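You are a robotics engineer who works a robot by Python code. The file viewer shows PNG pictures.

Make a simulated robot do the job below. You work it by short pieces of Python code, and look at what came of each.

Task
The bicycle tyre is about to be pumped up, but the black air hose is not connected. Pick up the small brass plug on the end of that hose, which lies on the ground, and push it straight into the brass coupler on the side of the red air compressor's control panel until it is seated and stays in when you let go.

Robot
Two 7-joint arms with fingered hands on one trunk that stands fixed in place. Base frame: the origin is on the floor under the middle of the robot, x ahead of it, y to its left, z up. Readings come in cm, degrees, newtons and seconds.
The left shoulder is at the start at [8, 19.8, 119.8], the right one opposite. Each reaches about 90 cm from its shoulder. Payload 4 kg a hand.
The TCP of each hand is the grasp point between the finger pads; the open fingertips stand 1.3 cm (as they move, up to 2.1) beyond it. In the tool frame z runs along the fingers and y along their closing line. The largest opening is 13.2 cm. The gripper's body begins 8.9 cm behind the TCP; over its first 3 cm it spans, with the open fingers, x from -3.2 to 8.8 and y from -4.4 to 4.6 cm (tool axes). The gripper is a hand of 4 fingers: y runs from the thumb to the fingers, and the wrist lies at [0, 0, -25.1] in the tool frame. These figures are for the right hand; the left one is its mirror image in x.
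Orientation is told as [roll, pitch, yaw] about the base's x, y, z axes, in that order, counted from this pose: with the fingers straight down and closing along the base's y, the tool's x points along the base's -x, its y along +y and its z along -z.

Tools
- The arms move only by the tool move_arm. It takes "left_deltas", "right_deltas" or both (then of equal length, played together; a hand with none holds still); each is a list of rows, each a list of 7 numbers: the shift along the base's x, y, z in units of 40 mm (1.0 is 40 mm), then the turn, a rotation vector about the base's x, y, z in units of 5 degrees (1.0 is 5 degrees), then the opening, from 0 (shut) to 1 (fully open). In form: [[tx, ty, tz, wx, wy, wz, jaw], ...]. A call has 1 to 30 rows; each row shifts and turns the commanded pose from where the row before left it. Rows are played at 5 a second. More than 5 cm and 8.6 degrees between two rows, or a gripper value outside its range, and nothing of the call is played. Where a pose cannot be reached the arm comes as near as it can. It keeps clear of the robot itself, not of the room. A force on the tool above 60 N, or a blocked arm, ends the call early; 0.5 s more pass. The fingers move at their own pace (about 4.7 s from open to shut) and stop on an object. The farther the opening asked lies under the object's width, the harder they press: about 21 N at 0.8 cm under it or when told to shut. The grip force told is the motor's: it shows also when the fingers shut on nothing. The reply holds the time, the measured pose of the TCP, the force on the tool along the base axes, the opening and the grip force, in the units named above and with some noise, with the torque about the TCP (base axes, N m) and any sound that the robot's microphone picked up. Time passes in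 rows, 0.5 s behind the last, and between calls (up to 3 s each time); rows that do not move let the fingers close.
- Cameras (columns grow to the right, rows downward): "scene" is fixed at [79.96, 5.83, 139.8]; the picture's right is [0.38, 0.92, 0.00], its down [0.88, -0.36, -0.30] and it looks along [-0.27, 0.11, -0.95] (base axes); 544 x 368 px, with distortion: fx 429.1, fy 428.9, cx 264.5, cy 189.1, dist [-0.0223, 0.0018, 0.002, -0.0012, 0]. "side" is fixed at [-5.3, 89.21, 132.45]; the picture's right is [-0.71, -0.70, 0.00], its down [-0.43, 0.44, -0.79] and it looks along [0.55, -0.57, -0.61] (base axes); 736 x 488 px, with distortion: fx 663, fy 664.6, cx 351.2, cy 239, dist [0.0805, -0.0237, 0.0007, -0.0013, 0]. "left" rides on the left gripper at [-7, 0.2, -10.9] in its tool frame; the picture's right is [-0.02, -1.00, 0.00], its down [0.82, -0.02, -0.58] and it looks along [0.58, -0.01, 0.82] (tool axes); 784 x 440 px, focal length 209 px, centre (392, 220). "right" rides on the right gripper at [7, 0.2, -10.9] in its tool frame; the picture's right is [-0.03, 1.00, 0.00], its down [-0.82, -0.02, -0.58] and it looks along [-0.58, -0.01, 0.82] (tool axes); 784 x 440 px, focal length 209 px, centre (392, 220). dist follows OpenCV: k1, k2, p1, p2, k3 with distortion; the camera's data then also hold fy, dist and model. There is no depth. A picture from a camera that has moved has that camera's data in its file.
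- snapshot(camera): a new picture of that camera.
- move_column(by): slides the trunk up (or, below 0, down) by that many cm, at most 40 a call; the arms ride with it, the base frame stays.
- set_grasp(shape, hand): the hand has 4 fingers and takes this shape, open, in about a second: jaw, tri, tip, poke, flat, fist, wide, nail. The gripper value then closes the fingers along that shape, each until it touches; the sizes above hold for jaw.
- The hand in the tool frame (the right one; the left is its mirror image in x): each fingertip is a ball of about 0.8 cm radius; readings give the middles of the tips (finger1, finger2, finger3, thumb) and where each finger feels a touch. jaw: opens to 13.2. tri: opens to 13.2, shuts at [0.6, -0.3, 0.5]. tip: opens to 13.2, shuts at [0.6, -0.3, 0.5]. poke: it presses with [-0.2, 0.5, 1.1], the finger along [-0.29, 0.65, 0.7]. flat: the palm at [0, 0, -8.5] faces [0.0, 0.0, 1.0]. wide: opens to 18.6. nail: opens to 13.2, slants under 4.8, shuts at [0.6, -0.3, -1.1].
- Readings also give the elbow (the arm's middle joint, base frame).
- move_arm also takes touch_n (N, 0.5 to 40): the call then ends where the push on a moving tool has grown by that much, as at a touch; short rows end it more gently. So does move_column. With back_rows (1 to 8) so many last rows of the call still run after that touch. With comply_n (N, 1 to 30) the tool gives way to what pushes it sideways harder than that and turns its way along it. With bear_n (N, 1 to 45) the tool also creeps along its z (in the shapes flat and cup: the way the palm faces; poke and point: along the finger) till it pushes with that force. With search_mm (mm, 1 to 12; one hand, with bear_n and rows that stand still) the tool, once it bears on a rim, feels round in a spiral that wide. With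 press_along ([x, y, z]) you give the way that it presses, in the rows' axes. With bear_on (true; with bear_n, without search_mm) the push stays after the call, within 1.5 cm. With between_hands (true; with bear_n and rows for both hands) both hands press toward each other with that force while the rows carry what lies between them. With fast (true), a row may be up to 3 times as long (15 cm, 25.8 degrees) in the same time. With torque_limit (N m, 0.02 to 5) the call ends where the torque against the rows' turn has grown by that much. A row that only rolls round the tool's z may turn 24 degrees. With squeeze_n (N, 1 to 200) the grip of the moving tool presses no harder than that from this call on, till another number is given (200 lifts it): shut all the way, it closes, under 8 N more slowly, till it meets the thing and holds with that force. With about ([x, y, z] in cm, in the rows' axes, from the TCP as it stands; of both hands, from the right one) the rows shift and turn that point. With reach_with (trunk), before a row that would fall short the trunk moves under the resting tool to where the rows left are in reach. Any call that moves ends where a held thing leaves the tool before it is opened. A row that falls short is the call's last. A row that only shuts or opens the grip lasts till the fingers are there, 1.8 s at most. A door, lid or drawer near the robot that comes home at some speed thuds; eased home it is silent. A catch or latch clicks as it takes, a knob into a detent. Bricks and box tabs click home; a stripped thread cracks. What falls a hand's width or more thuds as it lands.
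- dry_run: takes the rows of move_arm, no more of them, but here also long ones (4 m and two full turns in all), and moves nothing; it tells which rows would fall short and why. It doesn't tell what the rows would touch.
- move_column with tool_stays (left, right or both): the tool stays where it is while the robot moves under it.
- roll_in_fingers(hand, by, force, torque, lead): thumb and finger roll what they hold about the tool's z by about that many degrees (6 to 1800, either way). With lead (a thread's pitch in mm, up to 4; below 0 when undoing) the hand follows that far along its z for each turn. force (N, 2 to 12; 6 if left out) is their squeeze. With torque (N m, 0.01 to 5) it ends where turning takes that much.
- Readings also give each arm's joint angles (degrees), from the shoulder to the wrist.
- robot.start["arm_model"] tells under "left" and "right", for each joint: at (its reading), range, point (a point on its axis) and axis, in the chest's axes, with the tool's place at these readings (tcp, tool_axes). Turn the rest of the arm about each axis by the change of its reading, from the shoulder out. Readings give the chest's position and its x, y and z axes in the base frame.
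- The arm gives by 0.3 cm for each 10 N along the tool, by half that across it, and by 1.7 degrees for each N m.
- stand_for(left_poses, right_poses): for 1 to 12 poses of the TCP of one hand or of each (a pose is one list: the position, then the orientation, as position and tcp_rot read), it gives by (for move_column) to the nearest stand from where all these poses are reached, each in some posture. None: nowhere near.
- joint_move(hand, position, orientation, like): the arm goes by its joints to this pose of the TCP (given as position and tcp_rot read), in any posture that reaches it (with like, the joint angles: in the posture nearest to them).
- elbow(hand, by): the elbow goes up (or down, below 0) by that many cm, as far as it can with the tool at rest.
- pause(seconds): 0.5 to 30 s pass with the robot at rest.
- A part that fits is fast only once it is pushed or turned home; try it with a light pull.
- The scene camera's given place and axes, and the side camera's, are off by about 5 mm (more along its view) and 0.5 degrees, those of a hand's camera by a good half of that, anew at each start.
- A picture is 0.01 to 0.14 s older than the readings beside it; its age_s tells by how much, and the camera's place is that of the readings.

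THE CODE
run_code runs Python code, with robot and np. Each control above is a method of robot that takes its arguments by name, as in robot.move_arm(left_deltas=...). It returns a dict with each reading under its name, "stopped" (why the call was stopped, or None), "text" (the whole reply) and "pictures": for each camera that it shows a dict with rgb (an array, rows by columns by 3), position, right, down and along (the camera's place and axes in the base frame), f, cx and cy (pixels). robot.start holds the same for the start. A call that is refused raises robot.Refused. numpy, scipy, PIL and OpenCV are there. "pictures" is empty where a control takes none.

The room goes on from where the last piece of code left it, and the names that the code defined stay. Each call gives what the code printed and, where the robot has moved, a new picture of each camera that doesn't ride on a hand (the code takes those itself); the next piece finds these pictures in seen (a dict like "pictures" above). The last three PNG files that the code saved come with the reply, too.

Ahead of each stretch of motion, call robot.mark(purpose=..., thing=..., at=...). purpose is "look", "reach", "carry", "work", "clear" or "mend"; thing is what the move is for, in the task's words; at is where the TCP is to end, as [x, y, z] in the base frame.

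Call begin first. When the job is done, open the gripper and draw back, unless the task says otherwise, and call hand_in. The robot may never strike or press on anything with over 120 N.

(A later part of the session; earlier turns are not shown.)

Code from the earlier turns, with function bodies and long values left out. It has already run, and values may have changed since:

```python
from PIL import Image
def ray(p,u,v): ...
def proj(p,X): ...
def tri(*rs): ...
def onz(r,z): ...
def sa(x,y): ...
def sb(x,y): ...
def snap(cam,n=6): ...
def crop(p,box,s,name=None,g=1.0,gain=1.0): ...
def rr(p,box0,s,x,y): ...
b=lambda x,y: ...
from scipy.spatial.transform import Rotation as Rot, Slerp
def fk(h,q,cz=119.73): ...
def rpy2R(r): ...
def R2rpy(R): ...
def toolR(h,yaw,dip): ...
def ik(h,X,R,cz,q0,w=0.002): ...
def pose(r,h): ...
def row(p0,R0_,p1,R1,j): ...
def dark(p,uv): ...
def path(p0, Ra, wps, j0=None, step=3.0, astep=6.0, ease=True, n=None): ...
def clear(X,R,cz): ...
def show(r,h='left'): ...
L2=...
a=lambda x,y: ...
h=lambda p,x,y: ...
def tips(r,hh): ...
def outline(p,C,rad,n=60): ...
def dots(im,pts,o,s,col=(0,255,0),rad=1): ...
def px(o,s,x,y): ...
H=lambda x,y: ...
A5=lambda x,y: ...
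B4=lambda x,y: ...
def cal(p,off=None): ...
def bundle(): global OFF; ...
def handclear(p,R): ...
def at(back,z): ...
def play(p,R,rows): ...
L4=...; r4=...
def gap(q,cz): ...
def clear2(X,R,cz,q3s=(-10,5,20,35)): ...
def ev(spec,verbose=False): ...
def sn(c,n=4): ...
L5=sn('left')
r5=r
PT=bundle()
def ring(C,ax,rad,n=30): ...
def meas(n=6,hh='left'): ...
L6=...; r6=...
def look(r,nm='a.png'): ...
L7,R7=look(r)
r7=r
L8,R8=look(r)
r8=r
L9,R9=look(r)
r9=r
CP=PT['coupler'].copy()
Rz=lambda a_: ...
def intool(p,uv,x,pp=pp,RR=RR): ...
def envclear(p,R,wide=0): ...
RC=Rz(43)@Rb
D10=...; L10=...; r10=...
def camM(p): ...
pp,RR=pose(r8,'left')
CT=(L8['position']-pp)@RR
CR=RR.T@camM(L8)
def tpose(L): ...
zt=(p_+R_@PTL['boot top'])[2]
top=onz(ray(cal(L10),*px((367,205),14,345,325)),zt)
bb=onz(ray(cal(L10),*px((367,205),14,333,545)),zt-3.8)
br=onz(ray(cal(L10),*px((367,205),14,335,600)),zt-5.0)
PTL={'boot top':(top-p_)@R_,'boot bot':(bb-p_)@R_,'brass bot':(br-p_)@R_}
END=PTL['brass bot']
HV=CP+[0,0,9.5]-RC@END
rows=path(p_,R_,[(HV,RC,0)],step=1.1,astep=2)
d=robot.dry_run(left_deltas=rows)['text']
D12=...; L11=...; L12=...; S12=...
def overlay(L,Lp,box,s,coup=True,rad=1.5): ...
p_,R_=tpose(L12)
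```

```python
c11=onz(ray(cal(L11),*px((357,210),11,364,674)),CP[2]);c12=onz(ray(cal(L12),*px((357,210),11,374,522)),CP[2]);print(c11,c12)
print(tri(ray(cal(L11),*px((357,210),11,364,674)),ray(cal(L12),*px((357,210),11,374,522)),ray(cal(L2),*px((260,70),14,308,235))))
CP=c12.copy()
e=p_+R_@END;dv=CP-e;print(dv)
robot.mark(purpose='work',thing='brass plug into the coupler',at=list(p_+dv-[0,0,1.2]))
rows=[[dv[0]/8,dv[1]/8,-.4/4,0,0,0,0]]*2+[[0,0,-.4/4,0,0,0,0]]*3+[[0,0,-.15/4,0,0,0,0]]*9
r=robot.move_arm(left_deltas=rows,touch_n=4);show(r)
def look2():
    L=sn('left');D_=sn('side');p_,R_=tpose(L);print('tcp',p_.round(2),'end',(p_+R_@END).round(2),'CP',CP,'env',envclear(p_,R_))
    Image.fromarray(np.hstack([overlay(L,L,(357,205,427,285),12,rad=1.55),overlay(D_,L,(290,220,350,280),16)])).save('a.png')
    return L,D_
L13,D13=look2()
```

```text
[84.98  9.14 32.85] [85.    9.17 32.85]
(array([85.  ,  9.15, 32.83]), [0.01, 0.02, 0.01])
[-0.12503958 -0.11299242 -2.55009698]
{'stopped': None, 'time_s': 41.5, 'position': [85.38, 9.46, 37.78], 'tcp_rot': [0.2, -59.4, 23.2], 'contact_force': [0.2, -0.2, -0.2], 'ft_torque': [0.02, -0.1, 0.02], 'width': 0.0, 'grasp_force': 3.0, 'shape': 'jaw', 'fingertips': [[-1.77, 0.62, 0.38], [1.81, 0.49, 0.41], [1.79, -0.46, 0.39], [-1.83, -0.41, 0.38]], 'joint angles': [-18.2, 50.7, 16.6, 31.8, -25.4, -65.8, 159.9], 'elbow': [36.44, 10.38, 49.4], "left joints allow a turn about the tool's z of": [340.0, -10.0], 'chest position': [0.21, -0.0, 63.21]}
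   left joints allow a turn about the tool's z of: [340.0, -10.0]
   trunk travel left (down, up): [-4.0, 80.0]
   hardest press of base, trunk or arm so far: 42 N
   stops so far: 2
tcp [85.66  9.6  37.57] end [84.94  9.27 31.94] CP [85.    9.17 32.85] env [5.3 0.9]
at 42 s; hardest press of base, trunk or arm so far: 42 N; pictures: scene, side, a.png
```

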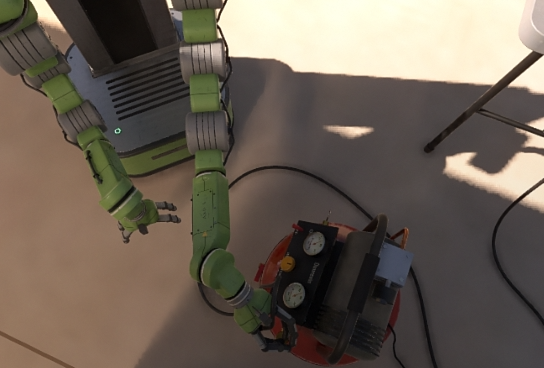

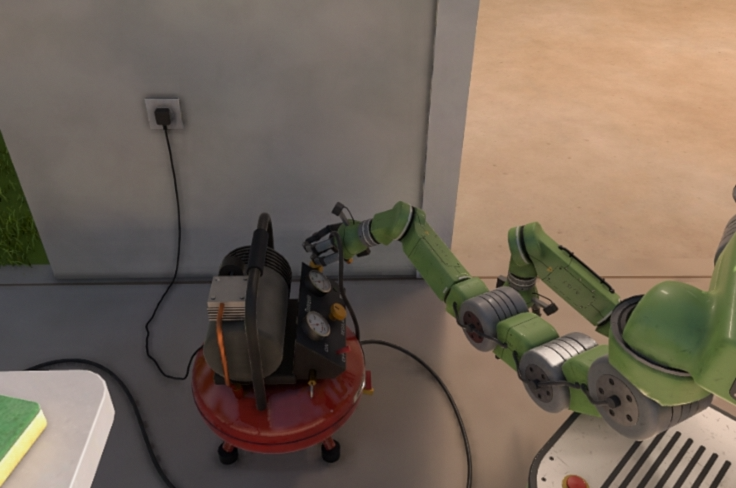

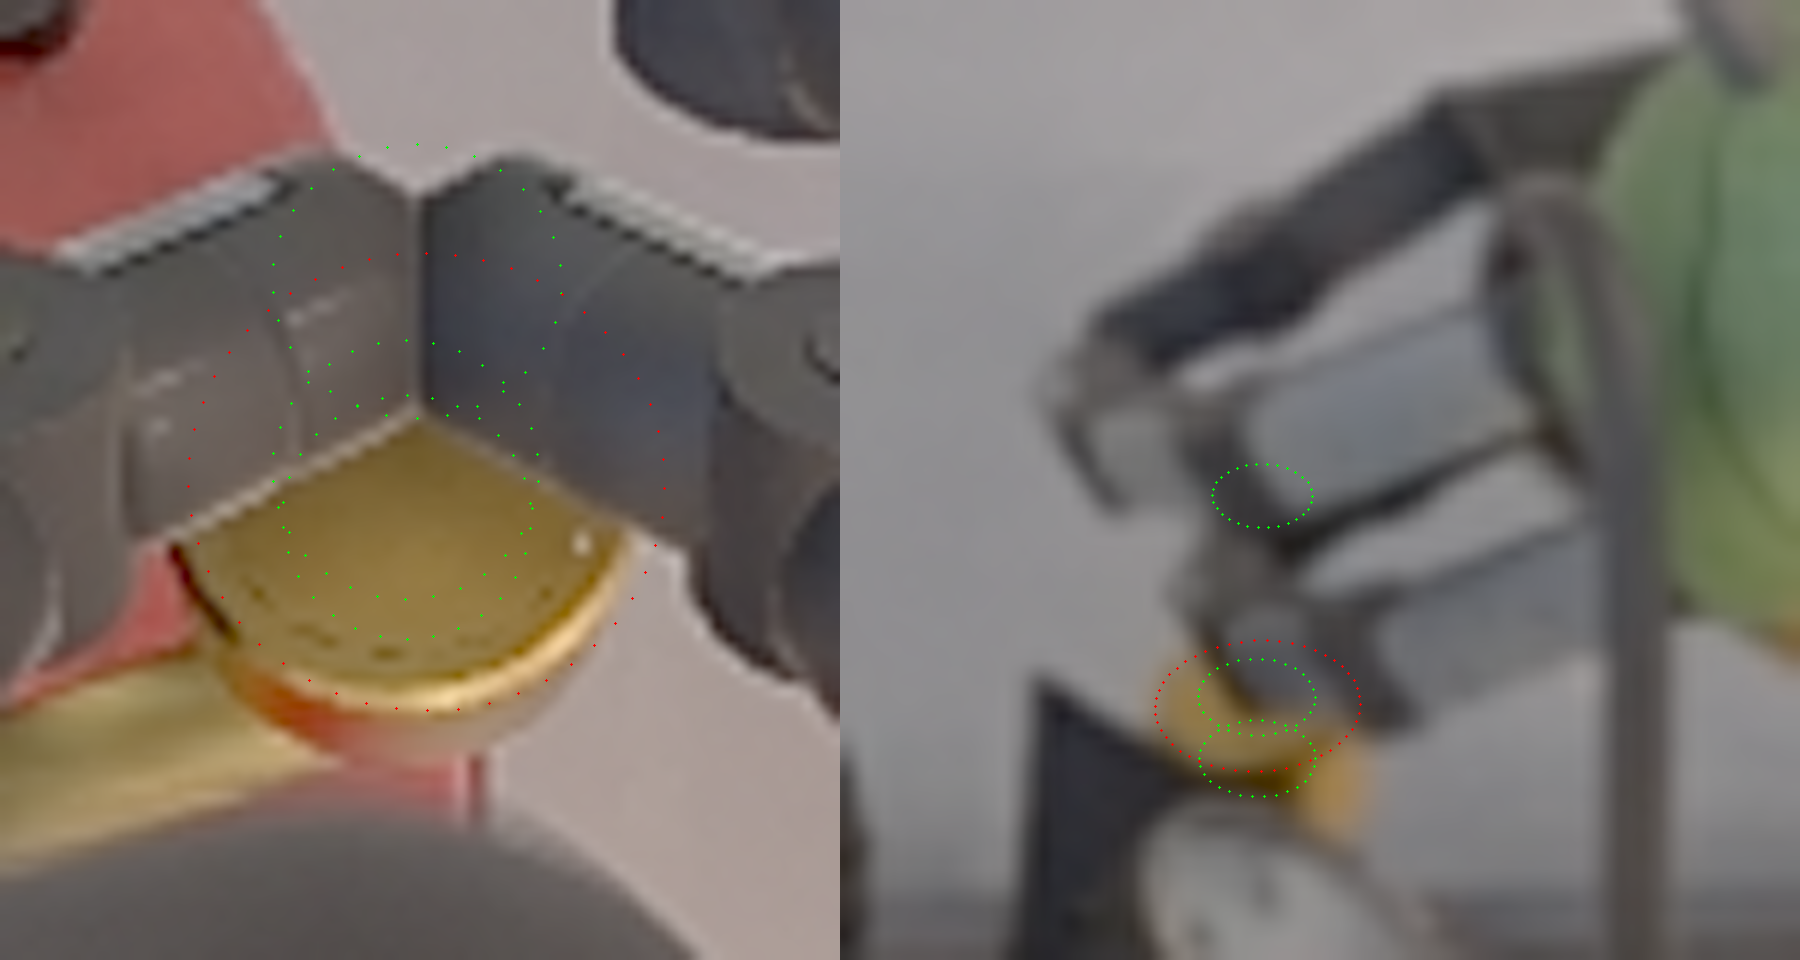

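```python
print(r['text'])
L13=sn('left');S13=sn('scene');D13=sn('side');R13=sn('right')
crop(L13,(0,0,784,440),2,'a.png',g=.7,gain=1.3)
Image.fromarray(np.hstack([crop(S13,(225,278,315,368),9,g=.6,gain=1.5),crop(D13,(295,195,385,285),9,g=.6,gain=1.5)])).save('b.png')
crop(R13,(0,0,784,440),2,'c.png',g=.7,gain=1.3)
```

```text
time_s: 41.5
left_position: [85.38, 9.46, 37.78]
left_tcp_rot: [0.2, -59.4, 23.2]
left_contact_force: [0.2, -0.2, -0.2]
left_ft_torque: [0.02, -0.1, 0.02]
left_width: 0.0
left_grasp_force: 3.0
left_shape: jaw
left_fingertips: [[-1.77, 0.62, 0.38], [1.81, 0.49, 0.41], [1.79, -0.46, 0.39], [-1.83, -0.41, 0.38]]
left_joint angles: [-18.2, 50.7, 16.6, 31.8, -25.4, -65.8, 159.9]
left_elbow: [36.44, 10.38, 49.4]
right_position: [44.01, -12.49, 24.06]
right_tcp_rot: [-0.1, 0.1, 0.1]
right_contact_force: [-0.1, -0.7, 1.2]
right_ft_torque: [-0.04, -0.01, 0.01]
right_width: 13.2
right_grasp_force: 0.1
right_shape: jaw
right_fingertips: [[1.73, 7.38, 0.55], [-1.76, 7.38, 0.55], [-1.82, -7.34, 0.51], [1.75, -7.36, 0.46]]
right_joint angles: [-11.2, -21.6, 65.7, 74.0, 105.8, 163.9, 27.0]
right_elbow: [15.85, -18.56, 38.24]
left joints allow a turn about the tool's z of: [340.0, -10.0]
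trunk travel left (down, up): [-4.0, 80.0]
chest position: [0.21, -0.0, 63.21]
chest axes: [[1.0, 0.0, -0.0029], [0.0, 1.0, 0.0004], [0.0029, -0.0004, 1.0]]
hardest press of base, trunk or arm so far: 42 N
stops so far: 2
at 45 s; hardest press of base, trunk or arm so far: 42 N; pictures: a.png, b.png, c.png
```

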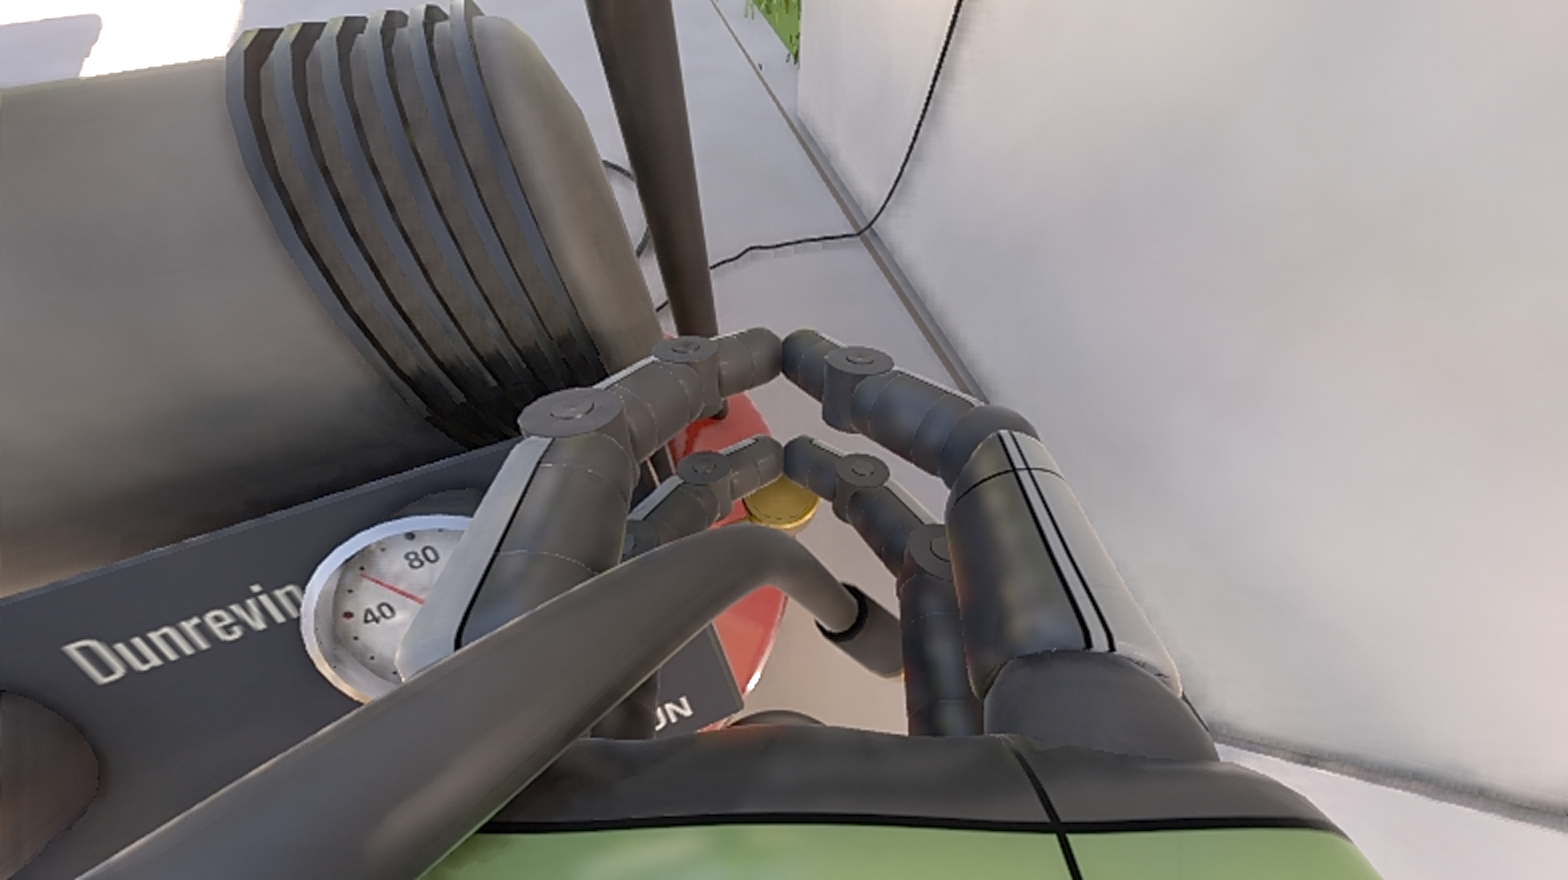

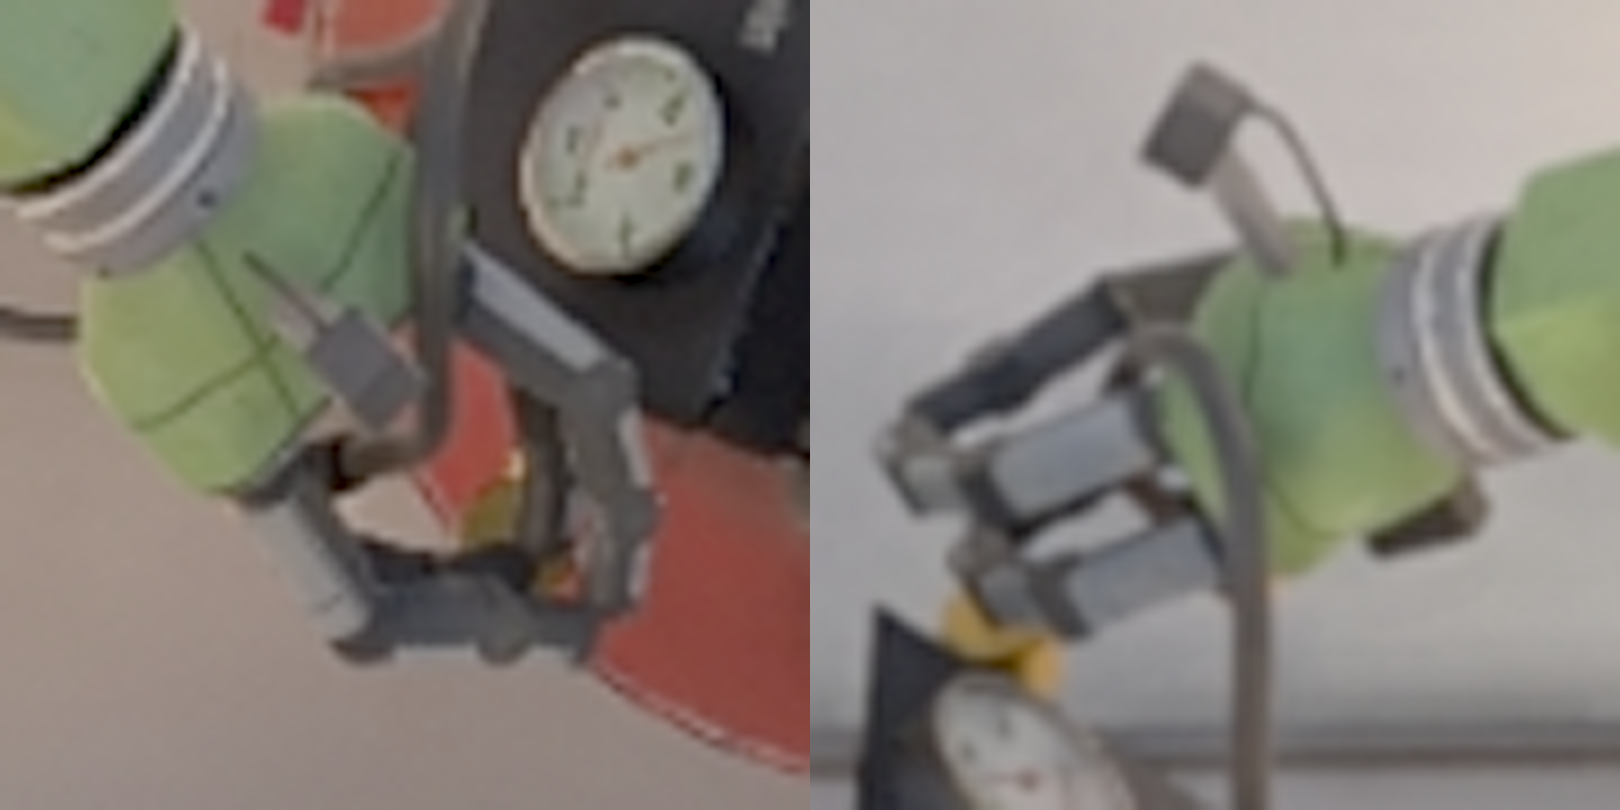

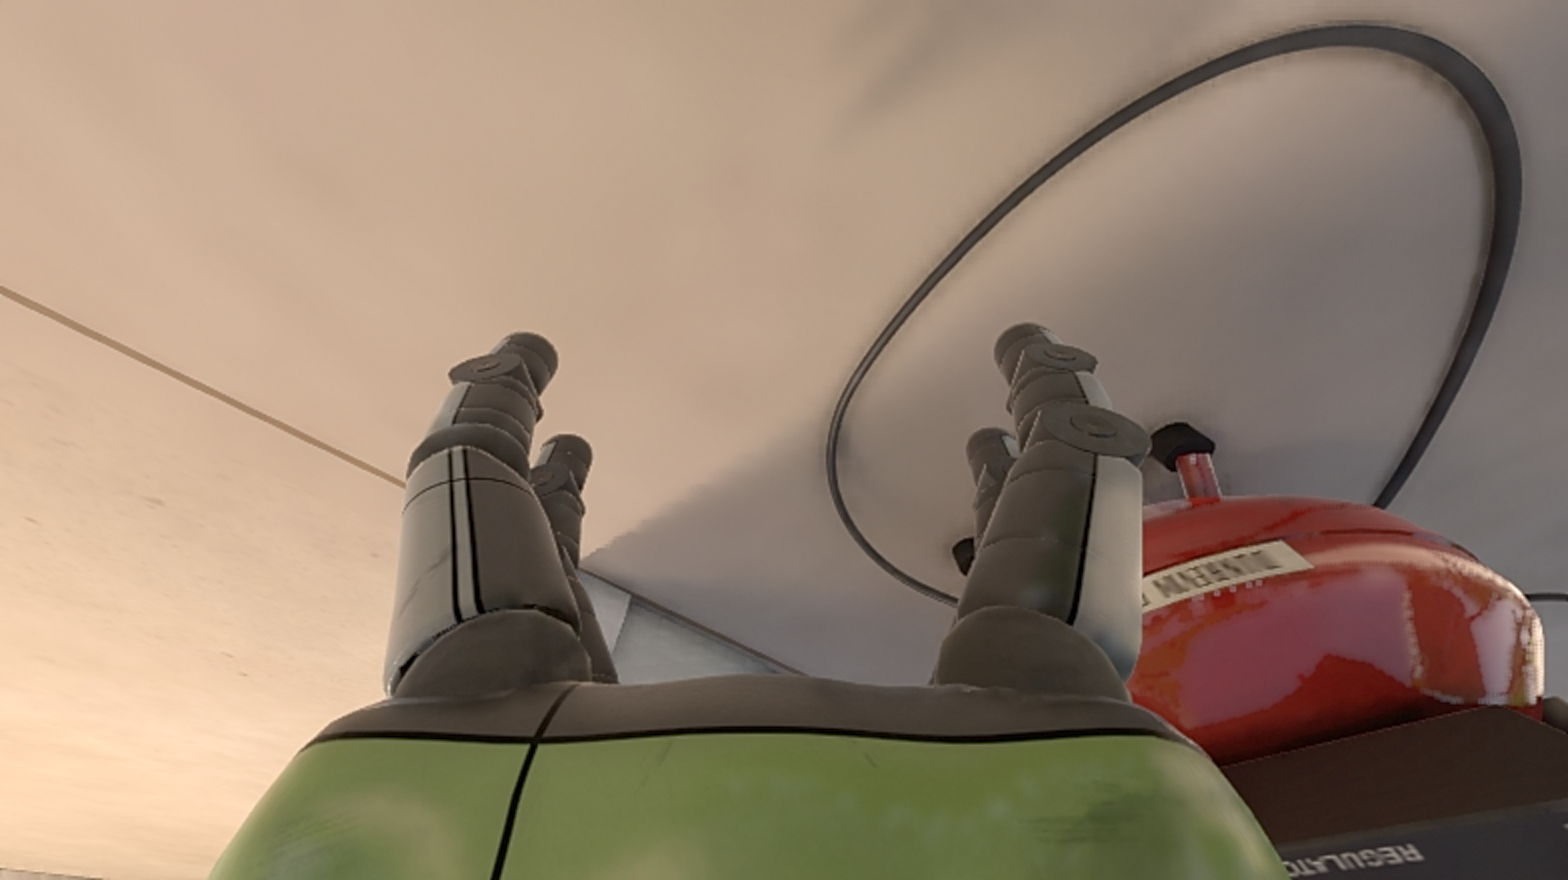

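```python
p_,R_=tpose(L13);print(p_,R2rpy(R_))
bt=tri(ray(cal(L13),*H(841,612)),ray(cal(S13),*px((225,278),9,335,465)),ray(cal(D13),*px((295,195),9,320,480)));print(bt,(bt[0]-p_)@R_)
o,d=ray(cal(L13),*H(841,612))
for L_ in (10,11,12,13): print(L_,(o+d*L_).round(1),((o+d*L_-p_)@R_).round(1),(proj(cal(D13),o+d*L_)-(295,195))*9+(810,0),(proj(cal(S13),o+d*L_)-(225,278))*9)
crop(L13,(380,260,480,360),9,'a.png',g=.6,gain=1.3)
SH=np.array([8.07,19.8,0]);az=np.radians(-19.8);u=np.array([np.cos(az),np.sin(az),0])
for cz in (63.2,62,61):
  print(cz)
  for wz in (40,35,30,25,20,16,13,11,9,8):
    o=[]
    for rad in np.arange(30,54,2.):
        c=clear2(SH+rad*u+[0,0,wz]+[25.1,0,0],toolR('left',0,0),cz,(0,));o.append(c[0][0])
    print('  ',wz,o)
```

```text
[85.66198467  9.61293926 37.55549851] [  0.23502438 -59.14964897  23.09923647]
(array([81.65,  6.14, 37.64]), [0.38, 0.84, 1.03]) [ 2.51854415 -1.60251577 -4.38786362]
10 [81.2  6.3 38.7] [ 1.8 -1.3 -5.2] [1173.69655507  456.52295509] [364.20220062 441.9503211 ]
11 [81.3  6.2 37.7] [ 2.7 -1.4 -4.7] [1175.30575669  483.66525203] [360.7114771  446.67589498]
12 [81.4  6.1 36.7] [ 3.5 -1.6 -4.1] [1176.89915981  510.55462691] [357.28564247 451.31351016]
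13 [81.4  5.9 35.7] [ 4.3 -1.7 -3.6] [1178.47701099  537.19485774] [353.92290503 455.86559851]
63.2
   40 [4.5, 4.6, 4.8, 5.2, 5.6, 6.2, 6.8, 7.6, 8.5, 9.8, 11.4, 13.4]
   35 [3.9, 3.9, 4.0, 4.2, 4.7, 5.2, 5.9, 6.9, 8.0, 9.4, 11.1, 13.3]
   30 [2.2, 2.2, 2.3, 2.5, 3.1, 4.0, 5.0, 6.2, 7.7, 9.5, 11.7, 14.4]
   25 [0.4, 0.5, 0.6, 0.9, 1.9, 3.1, 4.5, 6.1, 8.1, 10.5, 13.7, 20.1]
   20 [0.0, 0.0, 0.0, 0.0, 1.3, 3.0, 4.9, 7.3, 10.3, None, None, None]
   16 [0.0, 0.0, 0.0, 0.0, 1.9, 4.2, 7.1, None, None, None, None, None]
   13 [0.0, 0.0, 0.0, 1.1, 3.7, 7.6, None, None, None, None, None, None]
   11 [0.0, 0.0, 0.0, 2.8, None, None, None, None, None, None, None, None]
   9 [0.0, 0.0, 2.5, None, None, None, None, None, None, None, None, None]
   8 [0.0, 0.6, None, None, None, None, None, None, None, None, None, None]
62
   40 [3.3, 3.4, 3.7, 4.0, 4.5, 5.1, 5.7, 6.5, 7.5, 8.8, 10.5, 12.5]
   35 [3.1, 3.1, 3.3, 3.5, 3.8, 4.3, 5.0, 5.8, 6.9, 8.3, 10.0, 12.2]
   30 [1.4, 1.4, 1.5, 1.7, 2.3, 3.1, 4.1, 5.2, 6.6, 8.3, 10.4, 12.9]
   25 [0.0, 0.0, 0.0, 0.1, 1.0, 2.1, 3.4, 5.0, 6.8, 9.1, 12.0, 16.1]
   20 [0.0, 0.0, 0.0, 0.0, 0.3, 1.9, 3.7, 5.9, 8.6, 12.4, None, None]
   16 [0.0, 0.0, 0.0, 0.0, 0.7, 2.8, 5.3, 8.8, None, None, None, None]
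   13 [0.0, 0.0, 0.0, 0.0, 2.0, 4.9, None, None, None, None, None, None]
   11 [0.0, 0.0, 0.0, 0.9, 4.0, None, None, None, None, None, None, None]
   9 [0.0, 0.0, 0.1, 3.6, None, None, None, None, None, None, None, None]
   8 [0.0, 0.0, 1.6, None, None, None, None, None, None, None, None, None]
61
   40 [2.3, 2.5, 2.8, 3.1, 3.6, 4.2, 4.9, 5.6, 6.6, 8.0, 9.8, 11.7]
   35 [2.3, 2.3, 2.5, 2.8, 3.1, 3.6, 4.2, 5.0, 6.0, 7.4, 9.1, 11.3]
   30 [0.7, 0.7, 0.8, 1.1, 1.6, 2.4, 3.3, 4.3, 5.7, 7.3, 9.3, 11.8]
   25 [0.0, 0.0, 0.0, 0.0, 0.3, 1.4, 2.6, 4.1, 5.8, 8.0, 10.6, 14.3]
   20 [0.0, 0.0, 0.0, 0.0, 0.0, 1.0, 2.7, 4.8, 7.2, 10.5, None, None]
   16 [0.0, 0.0, 0.0, 0.0, 0.0, 1.7, 4.0, 7.0, 11.9, None, None, None]
   13 [0.0, 0.0, 0.0, 0.0, 0.8, 3.3, 6.9, None, None, None, None, None]
   11 [0.0, 0.0, 0.0, 0.0, 2.2, 6.0, None, None, None, None, None, None]
   9 [0.0, 0.0, 0.0, 1.4, 6.1, None, None, None, None, None, None, None]
   8 [0.0, 0.0, 0.0, 3.2, None, None, None, None, None, None, None, None]
at 45 s; hardest press of base, trunk or arm so far: 42 N; pictures: a.png
```

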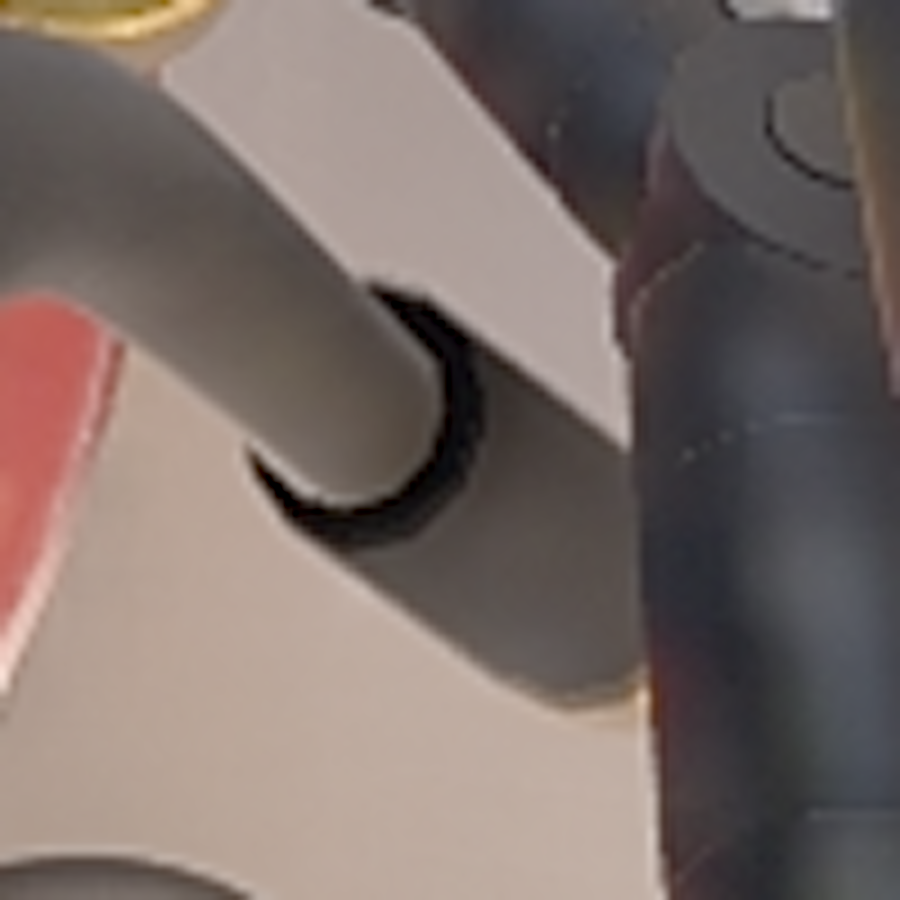

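```python
def gap(q,cz):
    pts=fk('left',q,cz)[2];seg=np.vstack([np.linspace(pts[i],pts[i+1],40) for i in (2,3,4)])
    f=lambda s: np.hypot(np.maximum(s[...,0]-22.5,0),np.maximum(s[...,2]-25,0))
    return float(min(f(seg).min(),f(pts[3])-2.3)),float(f(pts[3]))
def rad(rr_,z): return SH+rr_*u+[0,0,z]
def check(p,R,rows,q,cz):
    o=[]
    for p_,R_ in play(p,R,rows):
        q,e=ik('left',p_,R_,cz,q);c=clear2(p_,R_,cz,(0,));o.append((p_.round(1).tolist(),c[0][0],c[1],q[4:].round(0).tolist(),envclear(p_,R_).min()))
    for x in o: print(x)
    return o
robot.mark(purpose='mend',thing='brass plug, slipped in the hand',at=list(rad(63.5,20)))
r=robot.move_column(by=3);show(r)
L14=sn('left');p1,Rb=tpose(L14);cz=r['chest position'][2]
RF=toolR('left',-19.8,33)
wps=[([78,2.5,40],toolR('left',6,31),0),([70.5,-2,33],toolR('left',-14,32),0),(rad(63.5,20),RF,0)]
rows=path(p1,Rb,wps,step=1.6,astep=3)
o=check(p1,Rb,rows,np.array(r['left_joint angles']),cz)
print(len(rows),robot.dry_run(left_deltas=rows)['text'])
crop(L14,(0,0,784,440),2,'a.png',g=.7,gain=1.3)
```

```text
{'stopped': None, 'time_s': 46.5, 'position': [85.56, 9.51, 40.62], 'tcp_rot': [0.3, -59.4, 23.2], 'contact_force': [0.3, -0.1, -0.5], 'ft_torque': [0.03, -0.07, 0.05], 'width': 0.0, 'grasp_force': 3.2, 'shape': 'jaw', 'fingertips': [[-1.82, 0.67, 0.46], [1.76, 0.74, 0.52], [1.76, -0.64, 0.57], [-1.76, -0.59, 0.56]], 'joint angles': [-18.2, 50.5, 17.5, 30.9, -25.5, -65.7, 159.9], 'elbow': [36.46, 10.47, 52.33], 'chest position': [0.19, -0.1, 66.07]}
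   trunk travel left (down, up): [-7.0, 77.0]
   hardest press of base, trunk or arm so far: 42 N
   stops so far: 2
([85.3, 9.0, 40.6], 26.4, 61.6, [-25.0, -66.0, 159.0], np.float64(3.2))
([84.8, 8.5, 40.6], 25.4, 61.1, [-23.0, -66.0, 157.0], np.float64(3.6))
([84.2, 7.9, 40.6], 24.4, 60.4, [-22.0, -67.0, 155.0], np.float64(3.9))
([83.6, 7.3, 40.6], 23.3, 59.7, [-20.0, -67.0, 154.0], np.float64(4.1))
([82.8, 6.6, 40.5], 22.2, 58.9, [-19.0, -68.0, 152.0], np.float64(4.5))
([81.9, 5.7, 40.5], 20.9, 58.0, [-17.0, -68.0, 149.0], np.float64(5.0))
([80.9, 4.9, 40.4], 19.6, 56.9, [-15.0, -69.0, 147.0], np.float64(5.6))
([79.8, 3.9, 40.3], 18.3, 55.8, [-13.0, -69.0, 144.0], np.float64(6.4))
([78.6, 3.0, 40.1], 16.9, 54.6, [-10.0, -70.0, 141.0], np.float64(7.2))
([77.3, 2.0, 39.8], 15.5, 53.3, [-7.0, -70.0, 138.0], np.float64(8.1))
([75.8, 0.9, 39.1], 14.0, 52.0, [-4.0, -69.0, 134.0], np.float64(9.0))
([74.2, -0.1, 37.9], 12.4, 50.9, [-2.0, -68.0, 131.0], np.float64(9.4))
([72.7, -1.1, 36.3], 11.0, 50.0, [1.0, -66.0, 126.0], np.float64(9.5))
([71.4, -1.7, 34.7], 9.8, 49.4, [4.0, -64.0, 122.0], np.float64(9.7))
([70.5, -2.0, 33.1], 9.0, 49.1, [8.0, -61.0, 116.0], np.float64(9.7))
([69.9, -2.0, 31.5], 8.6, 49.2, [8.0, -59.0, 114.0], np.float64(9.6))
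([69.4, -2.0, 29.9], 8.2, 49.5, [8.0, -57.0, 113.0], np.float64(9.7))
([68.9, -2.0, 28.4], 7.8, 49.8, [9.0, -54.0, 111.0], np.float64(10.0))
([68.6, -2.0, 26.9], 7.6, 50.2, [9.0, -52.0, 109.0], np.float64(10.3))
([68.3, -1.9, 25.6], 7.4, 50.7, [9.0, -50.0, 108.0], np.float64(10.5))
([68.1, -1.9, 24.3], 7.3, 51.2, [9.0, -48.0, 106.0], np.float64(10.9))
([68.0, -1.9, 23.2], 7.2, 51.7, [9.0, -46.0, 105.0], np.float64(11.2))
([67.9, -1.8, 22.3], 7.2, 52.1, [10.0, -44.0, 104.0], np.float64(11.6))
([67.9, -1.8, 21.5], 7.1, 52.6, [10.0, -43.0, 103.0], np.float64(11.4))
([67.8, -1.7, 20.7], 7.1, 53.0, [10.0, -41.0, 101.0], np.float64(11.4))
([67.8, -1.7, 20.0], 7.1, 53.4, [10.0, -40.0, 100.0], np.float64(11.3))
26 every row is in reach
left fingertips at the last pose, as now bent (base frame): [[69.1, -1.6, 21.2], [67.3, -0.9, 18.2], [66.8, -2.1, 18.2], [68.7, -2.8, 21.2]]
at 47 s; hardest press of base, trunk or arm so far: 42 N; pictures: scene, side, a.png
```

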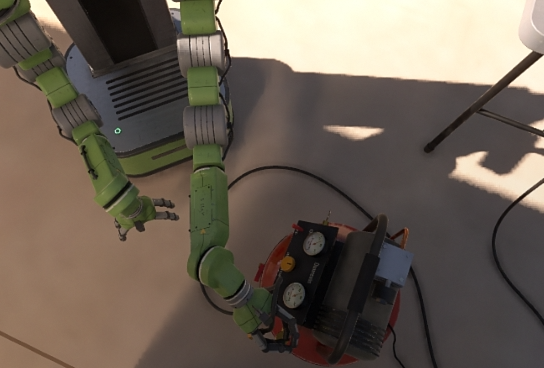

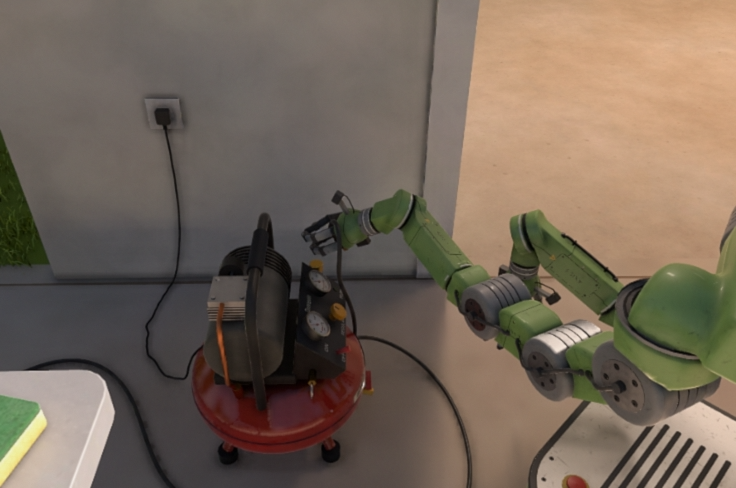

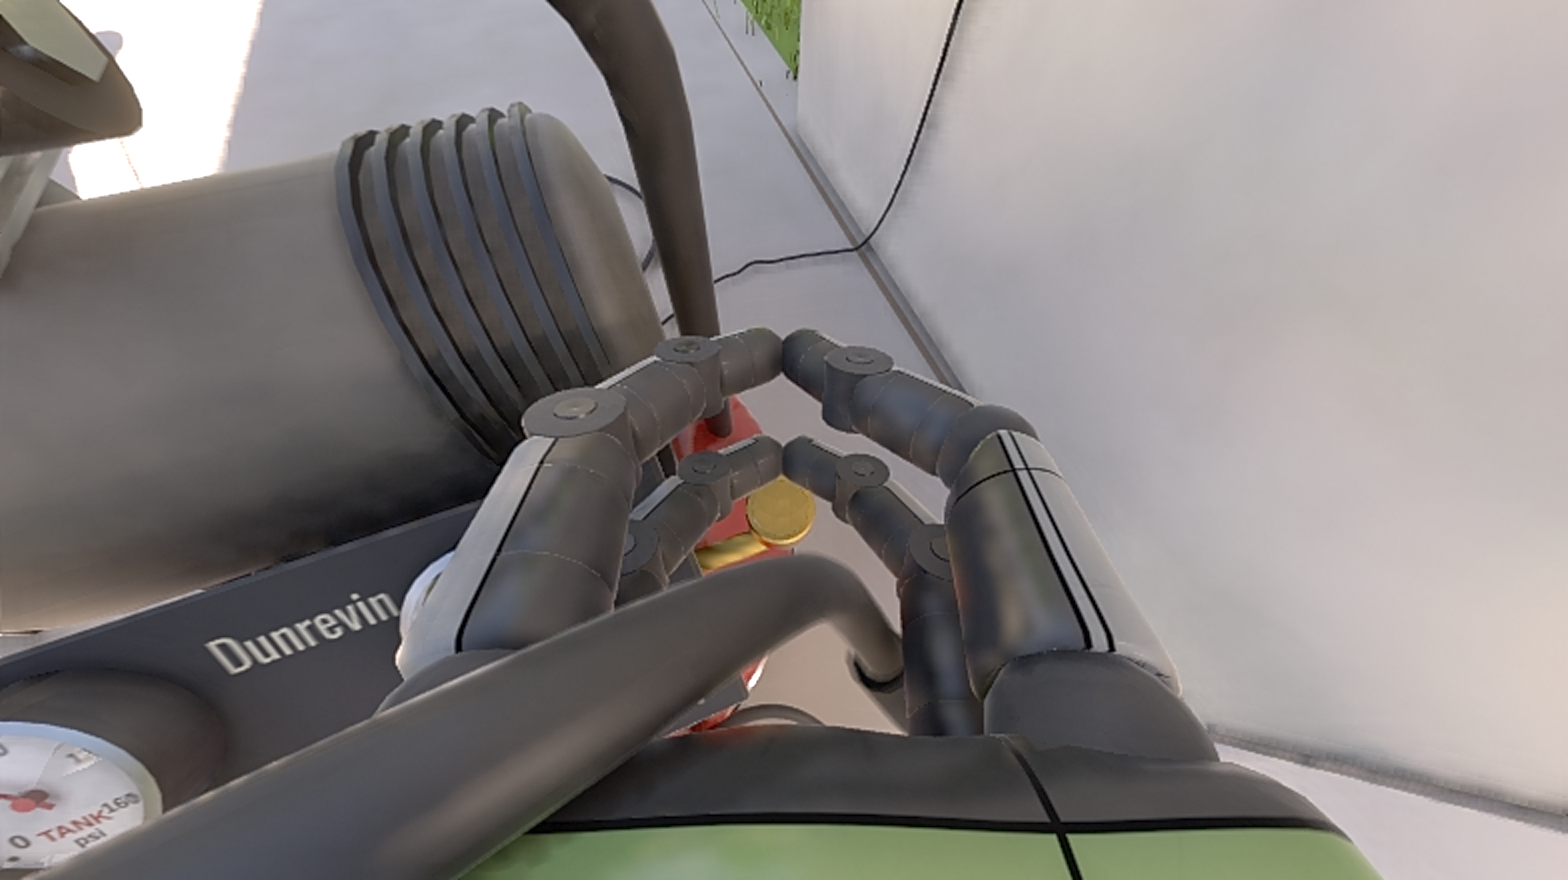

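```python
def look3():
    L=sn('left');S_=sn('scene');D_=sn('side');R_=sn('right');p=tpose(L)[0];print('tcp',p.round(2),R2rpy(tpose(L)[1]).round(1))
    crop(L,(0,0,784,440),2,'a.png',g=.7,gain=1.3)
    ims=[]
    for P_ in (S_,D_,R_):
        c=proj(cal(P_),p).astype(int);hh,ww=P_['rgb'].shape[:2];c=np.clip(c,50,[ww-50,hh-50])
        ims.append(crop(P_,(c[0]-50,c[1]-50,c[0]+50,c[1]+50),6,g=.6,gain=1.5))
    Image.fromarray(np.hstack(ims)).save('b.png')
    return L,S_,D_,R_
r=robot.move_arm(left_deltas=rows[:15]);show(r)
V15=look3()
```

```text
{'stopped': None, 'time_s': 52.5, 'position': [70.45, -2.16, 33.16], 'tcp_rot': [-0.1, -58.1, -13.8], 'contact_force': [0.2, 0.0, -1.8], 'ft_torque': [-0.03, -0.03, 0.01], 'width': 0.0, 'grasp_force': 21.1, 'shape': 'jaw', 'fingertips': [[-1.82, 0.61, 0.37], [1.85, 0.46, 0.28], [1.8, -0.47, 0.25], [-1.84, -0.28, 0.4]], 'joint angles': [-22.0, 2.3, 41.3, 66.1, 7.7, -61.1, 116.2], 'elbow': [21.94, 14.09, 39.87], "left joints allow a turn about the tool's z of": [280.0, -50.0], 'chest position': [0.14, -0.09, 66.07]}
   left joints allow a turn about the tool's z of: [280.0, -50.0]
   trunk travel left (down, up): [-7.0, 77.0]
   hardest press of base, trunk or arm so far: 42 N
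   stops so far: 2
tcp [70.55 -2.16 33.04] [ -0.1 -57.9 -13.8]
at 53 s; hardest press of base, trunk or arm so far: 42 N; pictures: scene, side, a.png, b.png
```

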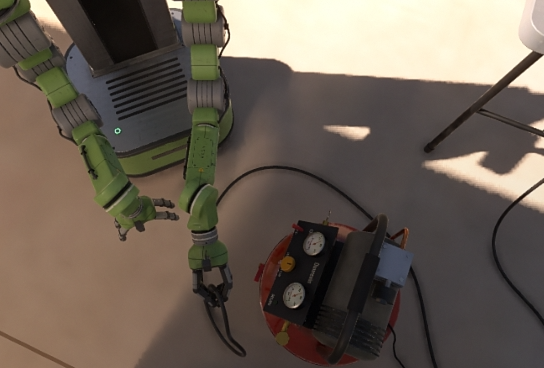

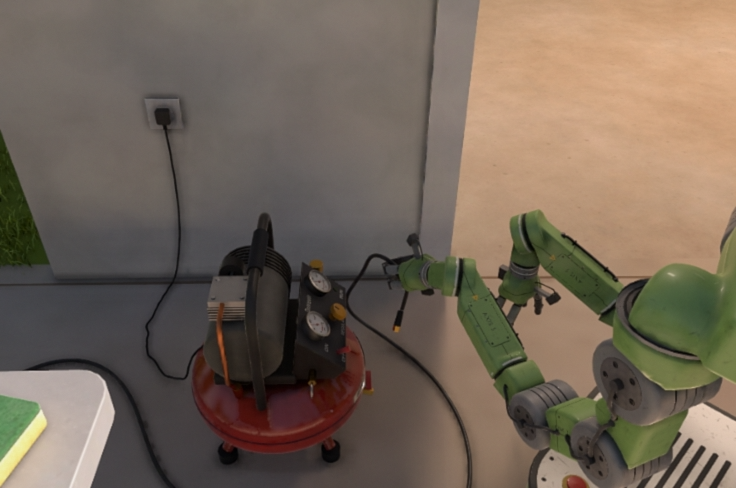

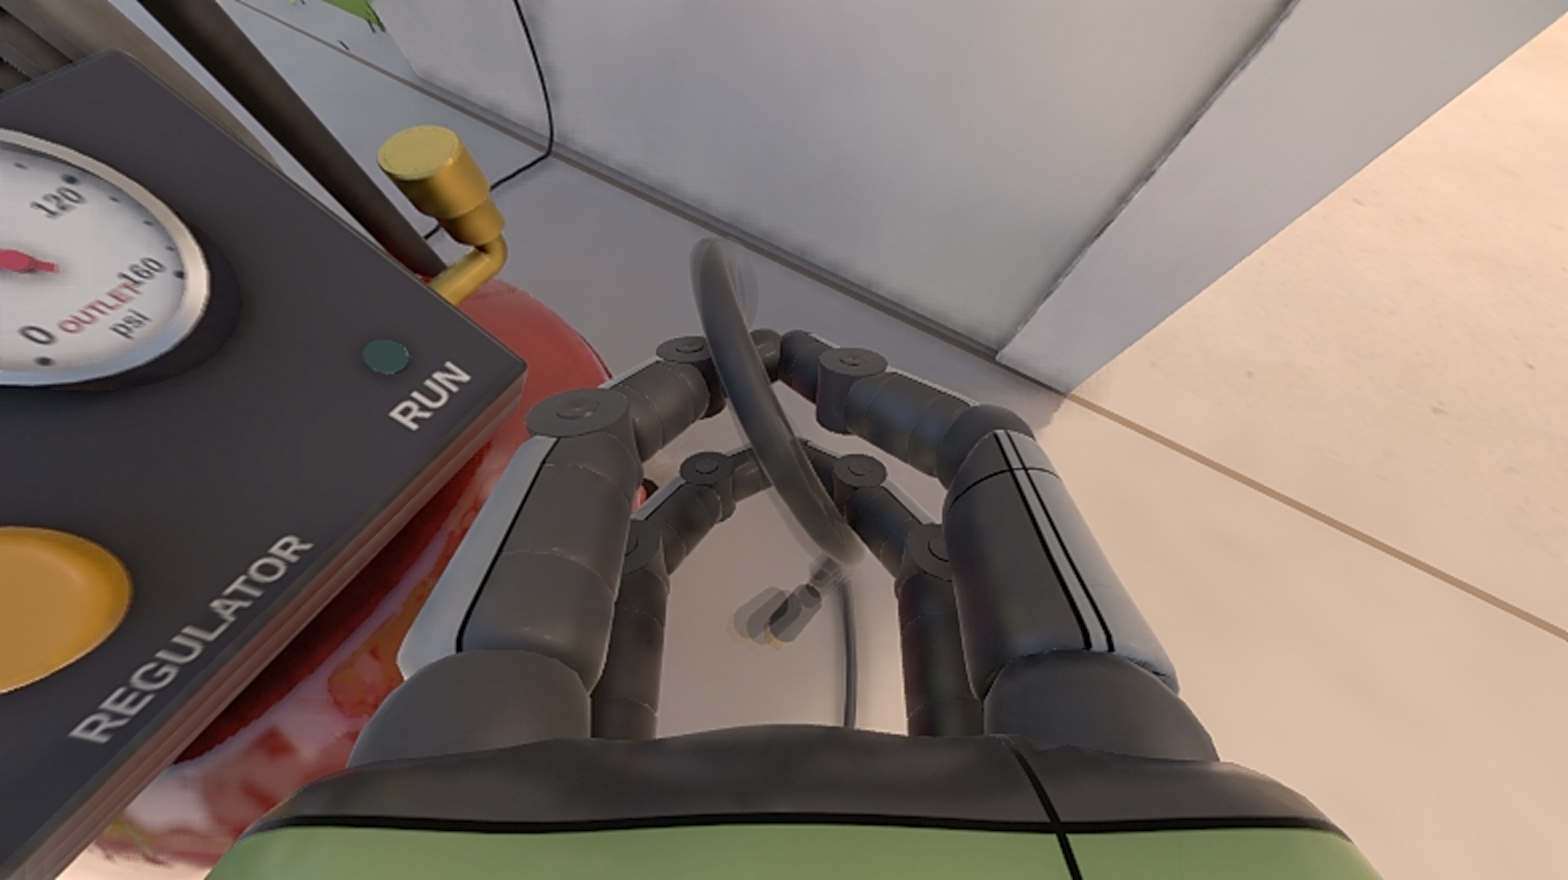

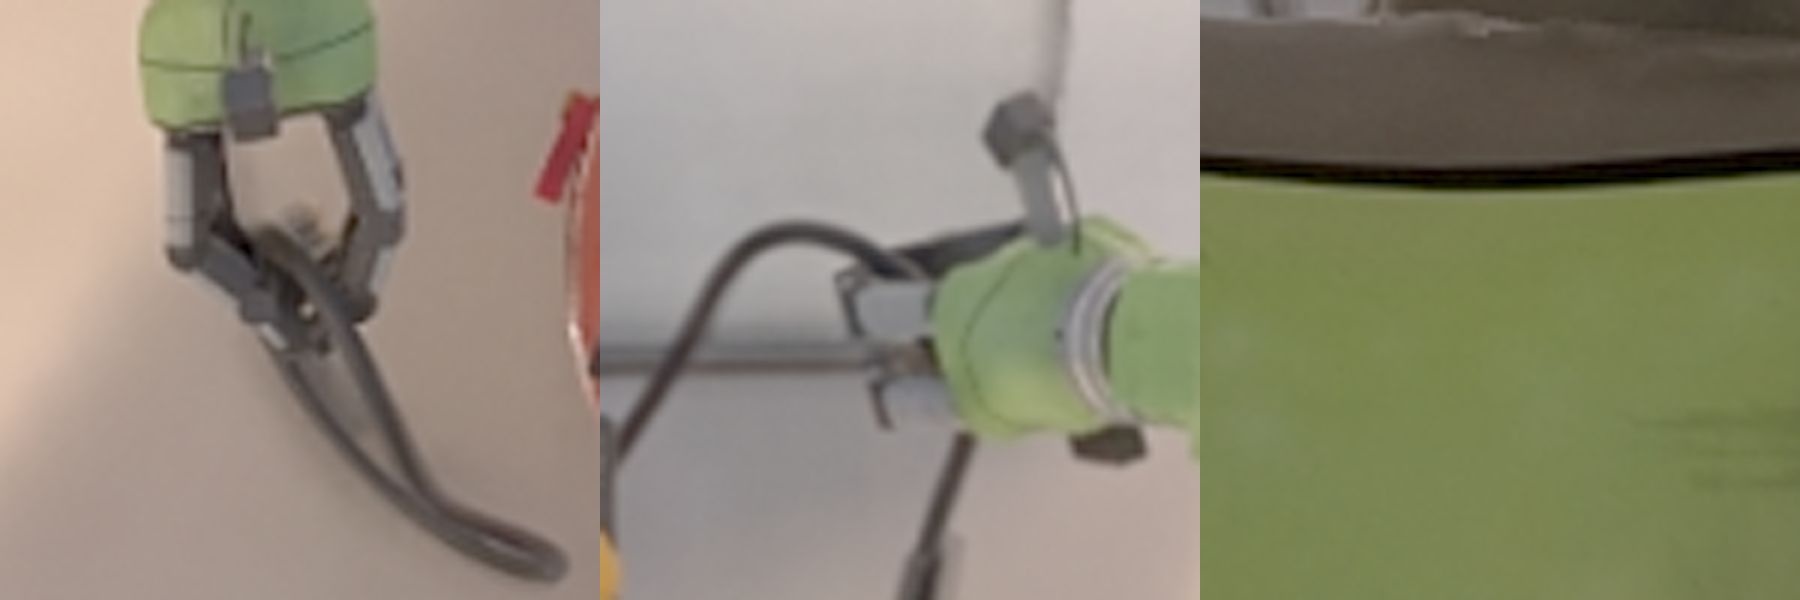

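```python
r=robot.pause(seconds=2);show(r);show(r,'right')
L16=sn('left',3);D16=sn('side',3);R16=sn('right',3);S16=sn('scene',3)
crop(R16,(0,0,784,440),2,'a.png',g=.7,gain=1.3)
Image.fromarray(np.hstack([crop(L16,(350,250,450,350),9,g=.6,gain=1.3),crop(D16,(340,245,440,345),9,g=.6,gain=1.5)])).save('b.png')
```

```text
{'stopped': None, 'time_s': 58.2, 'position': [70.47, -2.13, 33.13], 'tcp_rot': [-0.1, -58.0, -13.8], 'contact_force': [-0.4, 0.0, -2.0], 'mean force': [-0.01, -0.03, -0.69], 'ft_torque': [-0.02, 0.03, 0.01], 'width': 0.0, 'grasp_force': 21.3, 'shape': 'jaw', 'fingertips': [[-1.82, 0.61, 0.37], [1.8, 0.48, 0.43], [1.77, -0.44, 0.39], [-1.84, -0.28, 0.4]], 'joint angles': [-22.0, 2.4, 41.3, 66.0, 7.7, -61.2, 116.2], 'elbow': [21.94, 14.09, 39.87], 'chest position': [0.14, -0.09, 66.07]}
   trunk travel left (down, up): [-7.0, 77.0]
   hardest press of base, trunk or arm so far: 42 N
   stops so far: 2
{'stopped': None, 'time_s': 58.2, 'position': [44.16, -12.58, 27.06], 'tcp_rot': [-0.1, 0.1, 0.1], 'contact_force': [-0.1, -0.5, -0.1], 'mean force': [-0.03, 0.02, -0.15], 'ft_torque': [0.0, 0.01, -0.01], 'width': 13.2, 'grasp_force': 0.1, 'shape': 'jaw', 'fingertips': [[1.73, 7.38, 0.55], [-1.76, 7.38, 0.55], [-1.82, -7.34, 0.51], [1.75, -7.36, 0.46]], 'joint angles': [-11.3, -21.9, 66.6, 73.4, 105.7, 164.0, 27.0], 'elbow': [15.89, -18.33, 41.36], 'chest position': [0.14, -0.09, 66.07]}
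   trunk travel left (down, up): [-7.0, 77.0]
   hardest press of base, trunk or arm so far: 42 N
   stops so far: 2
at 58 s; hardest press of base, trunk or arm so far: 42 N; pictures: scene, side, a.png, b.png
```

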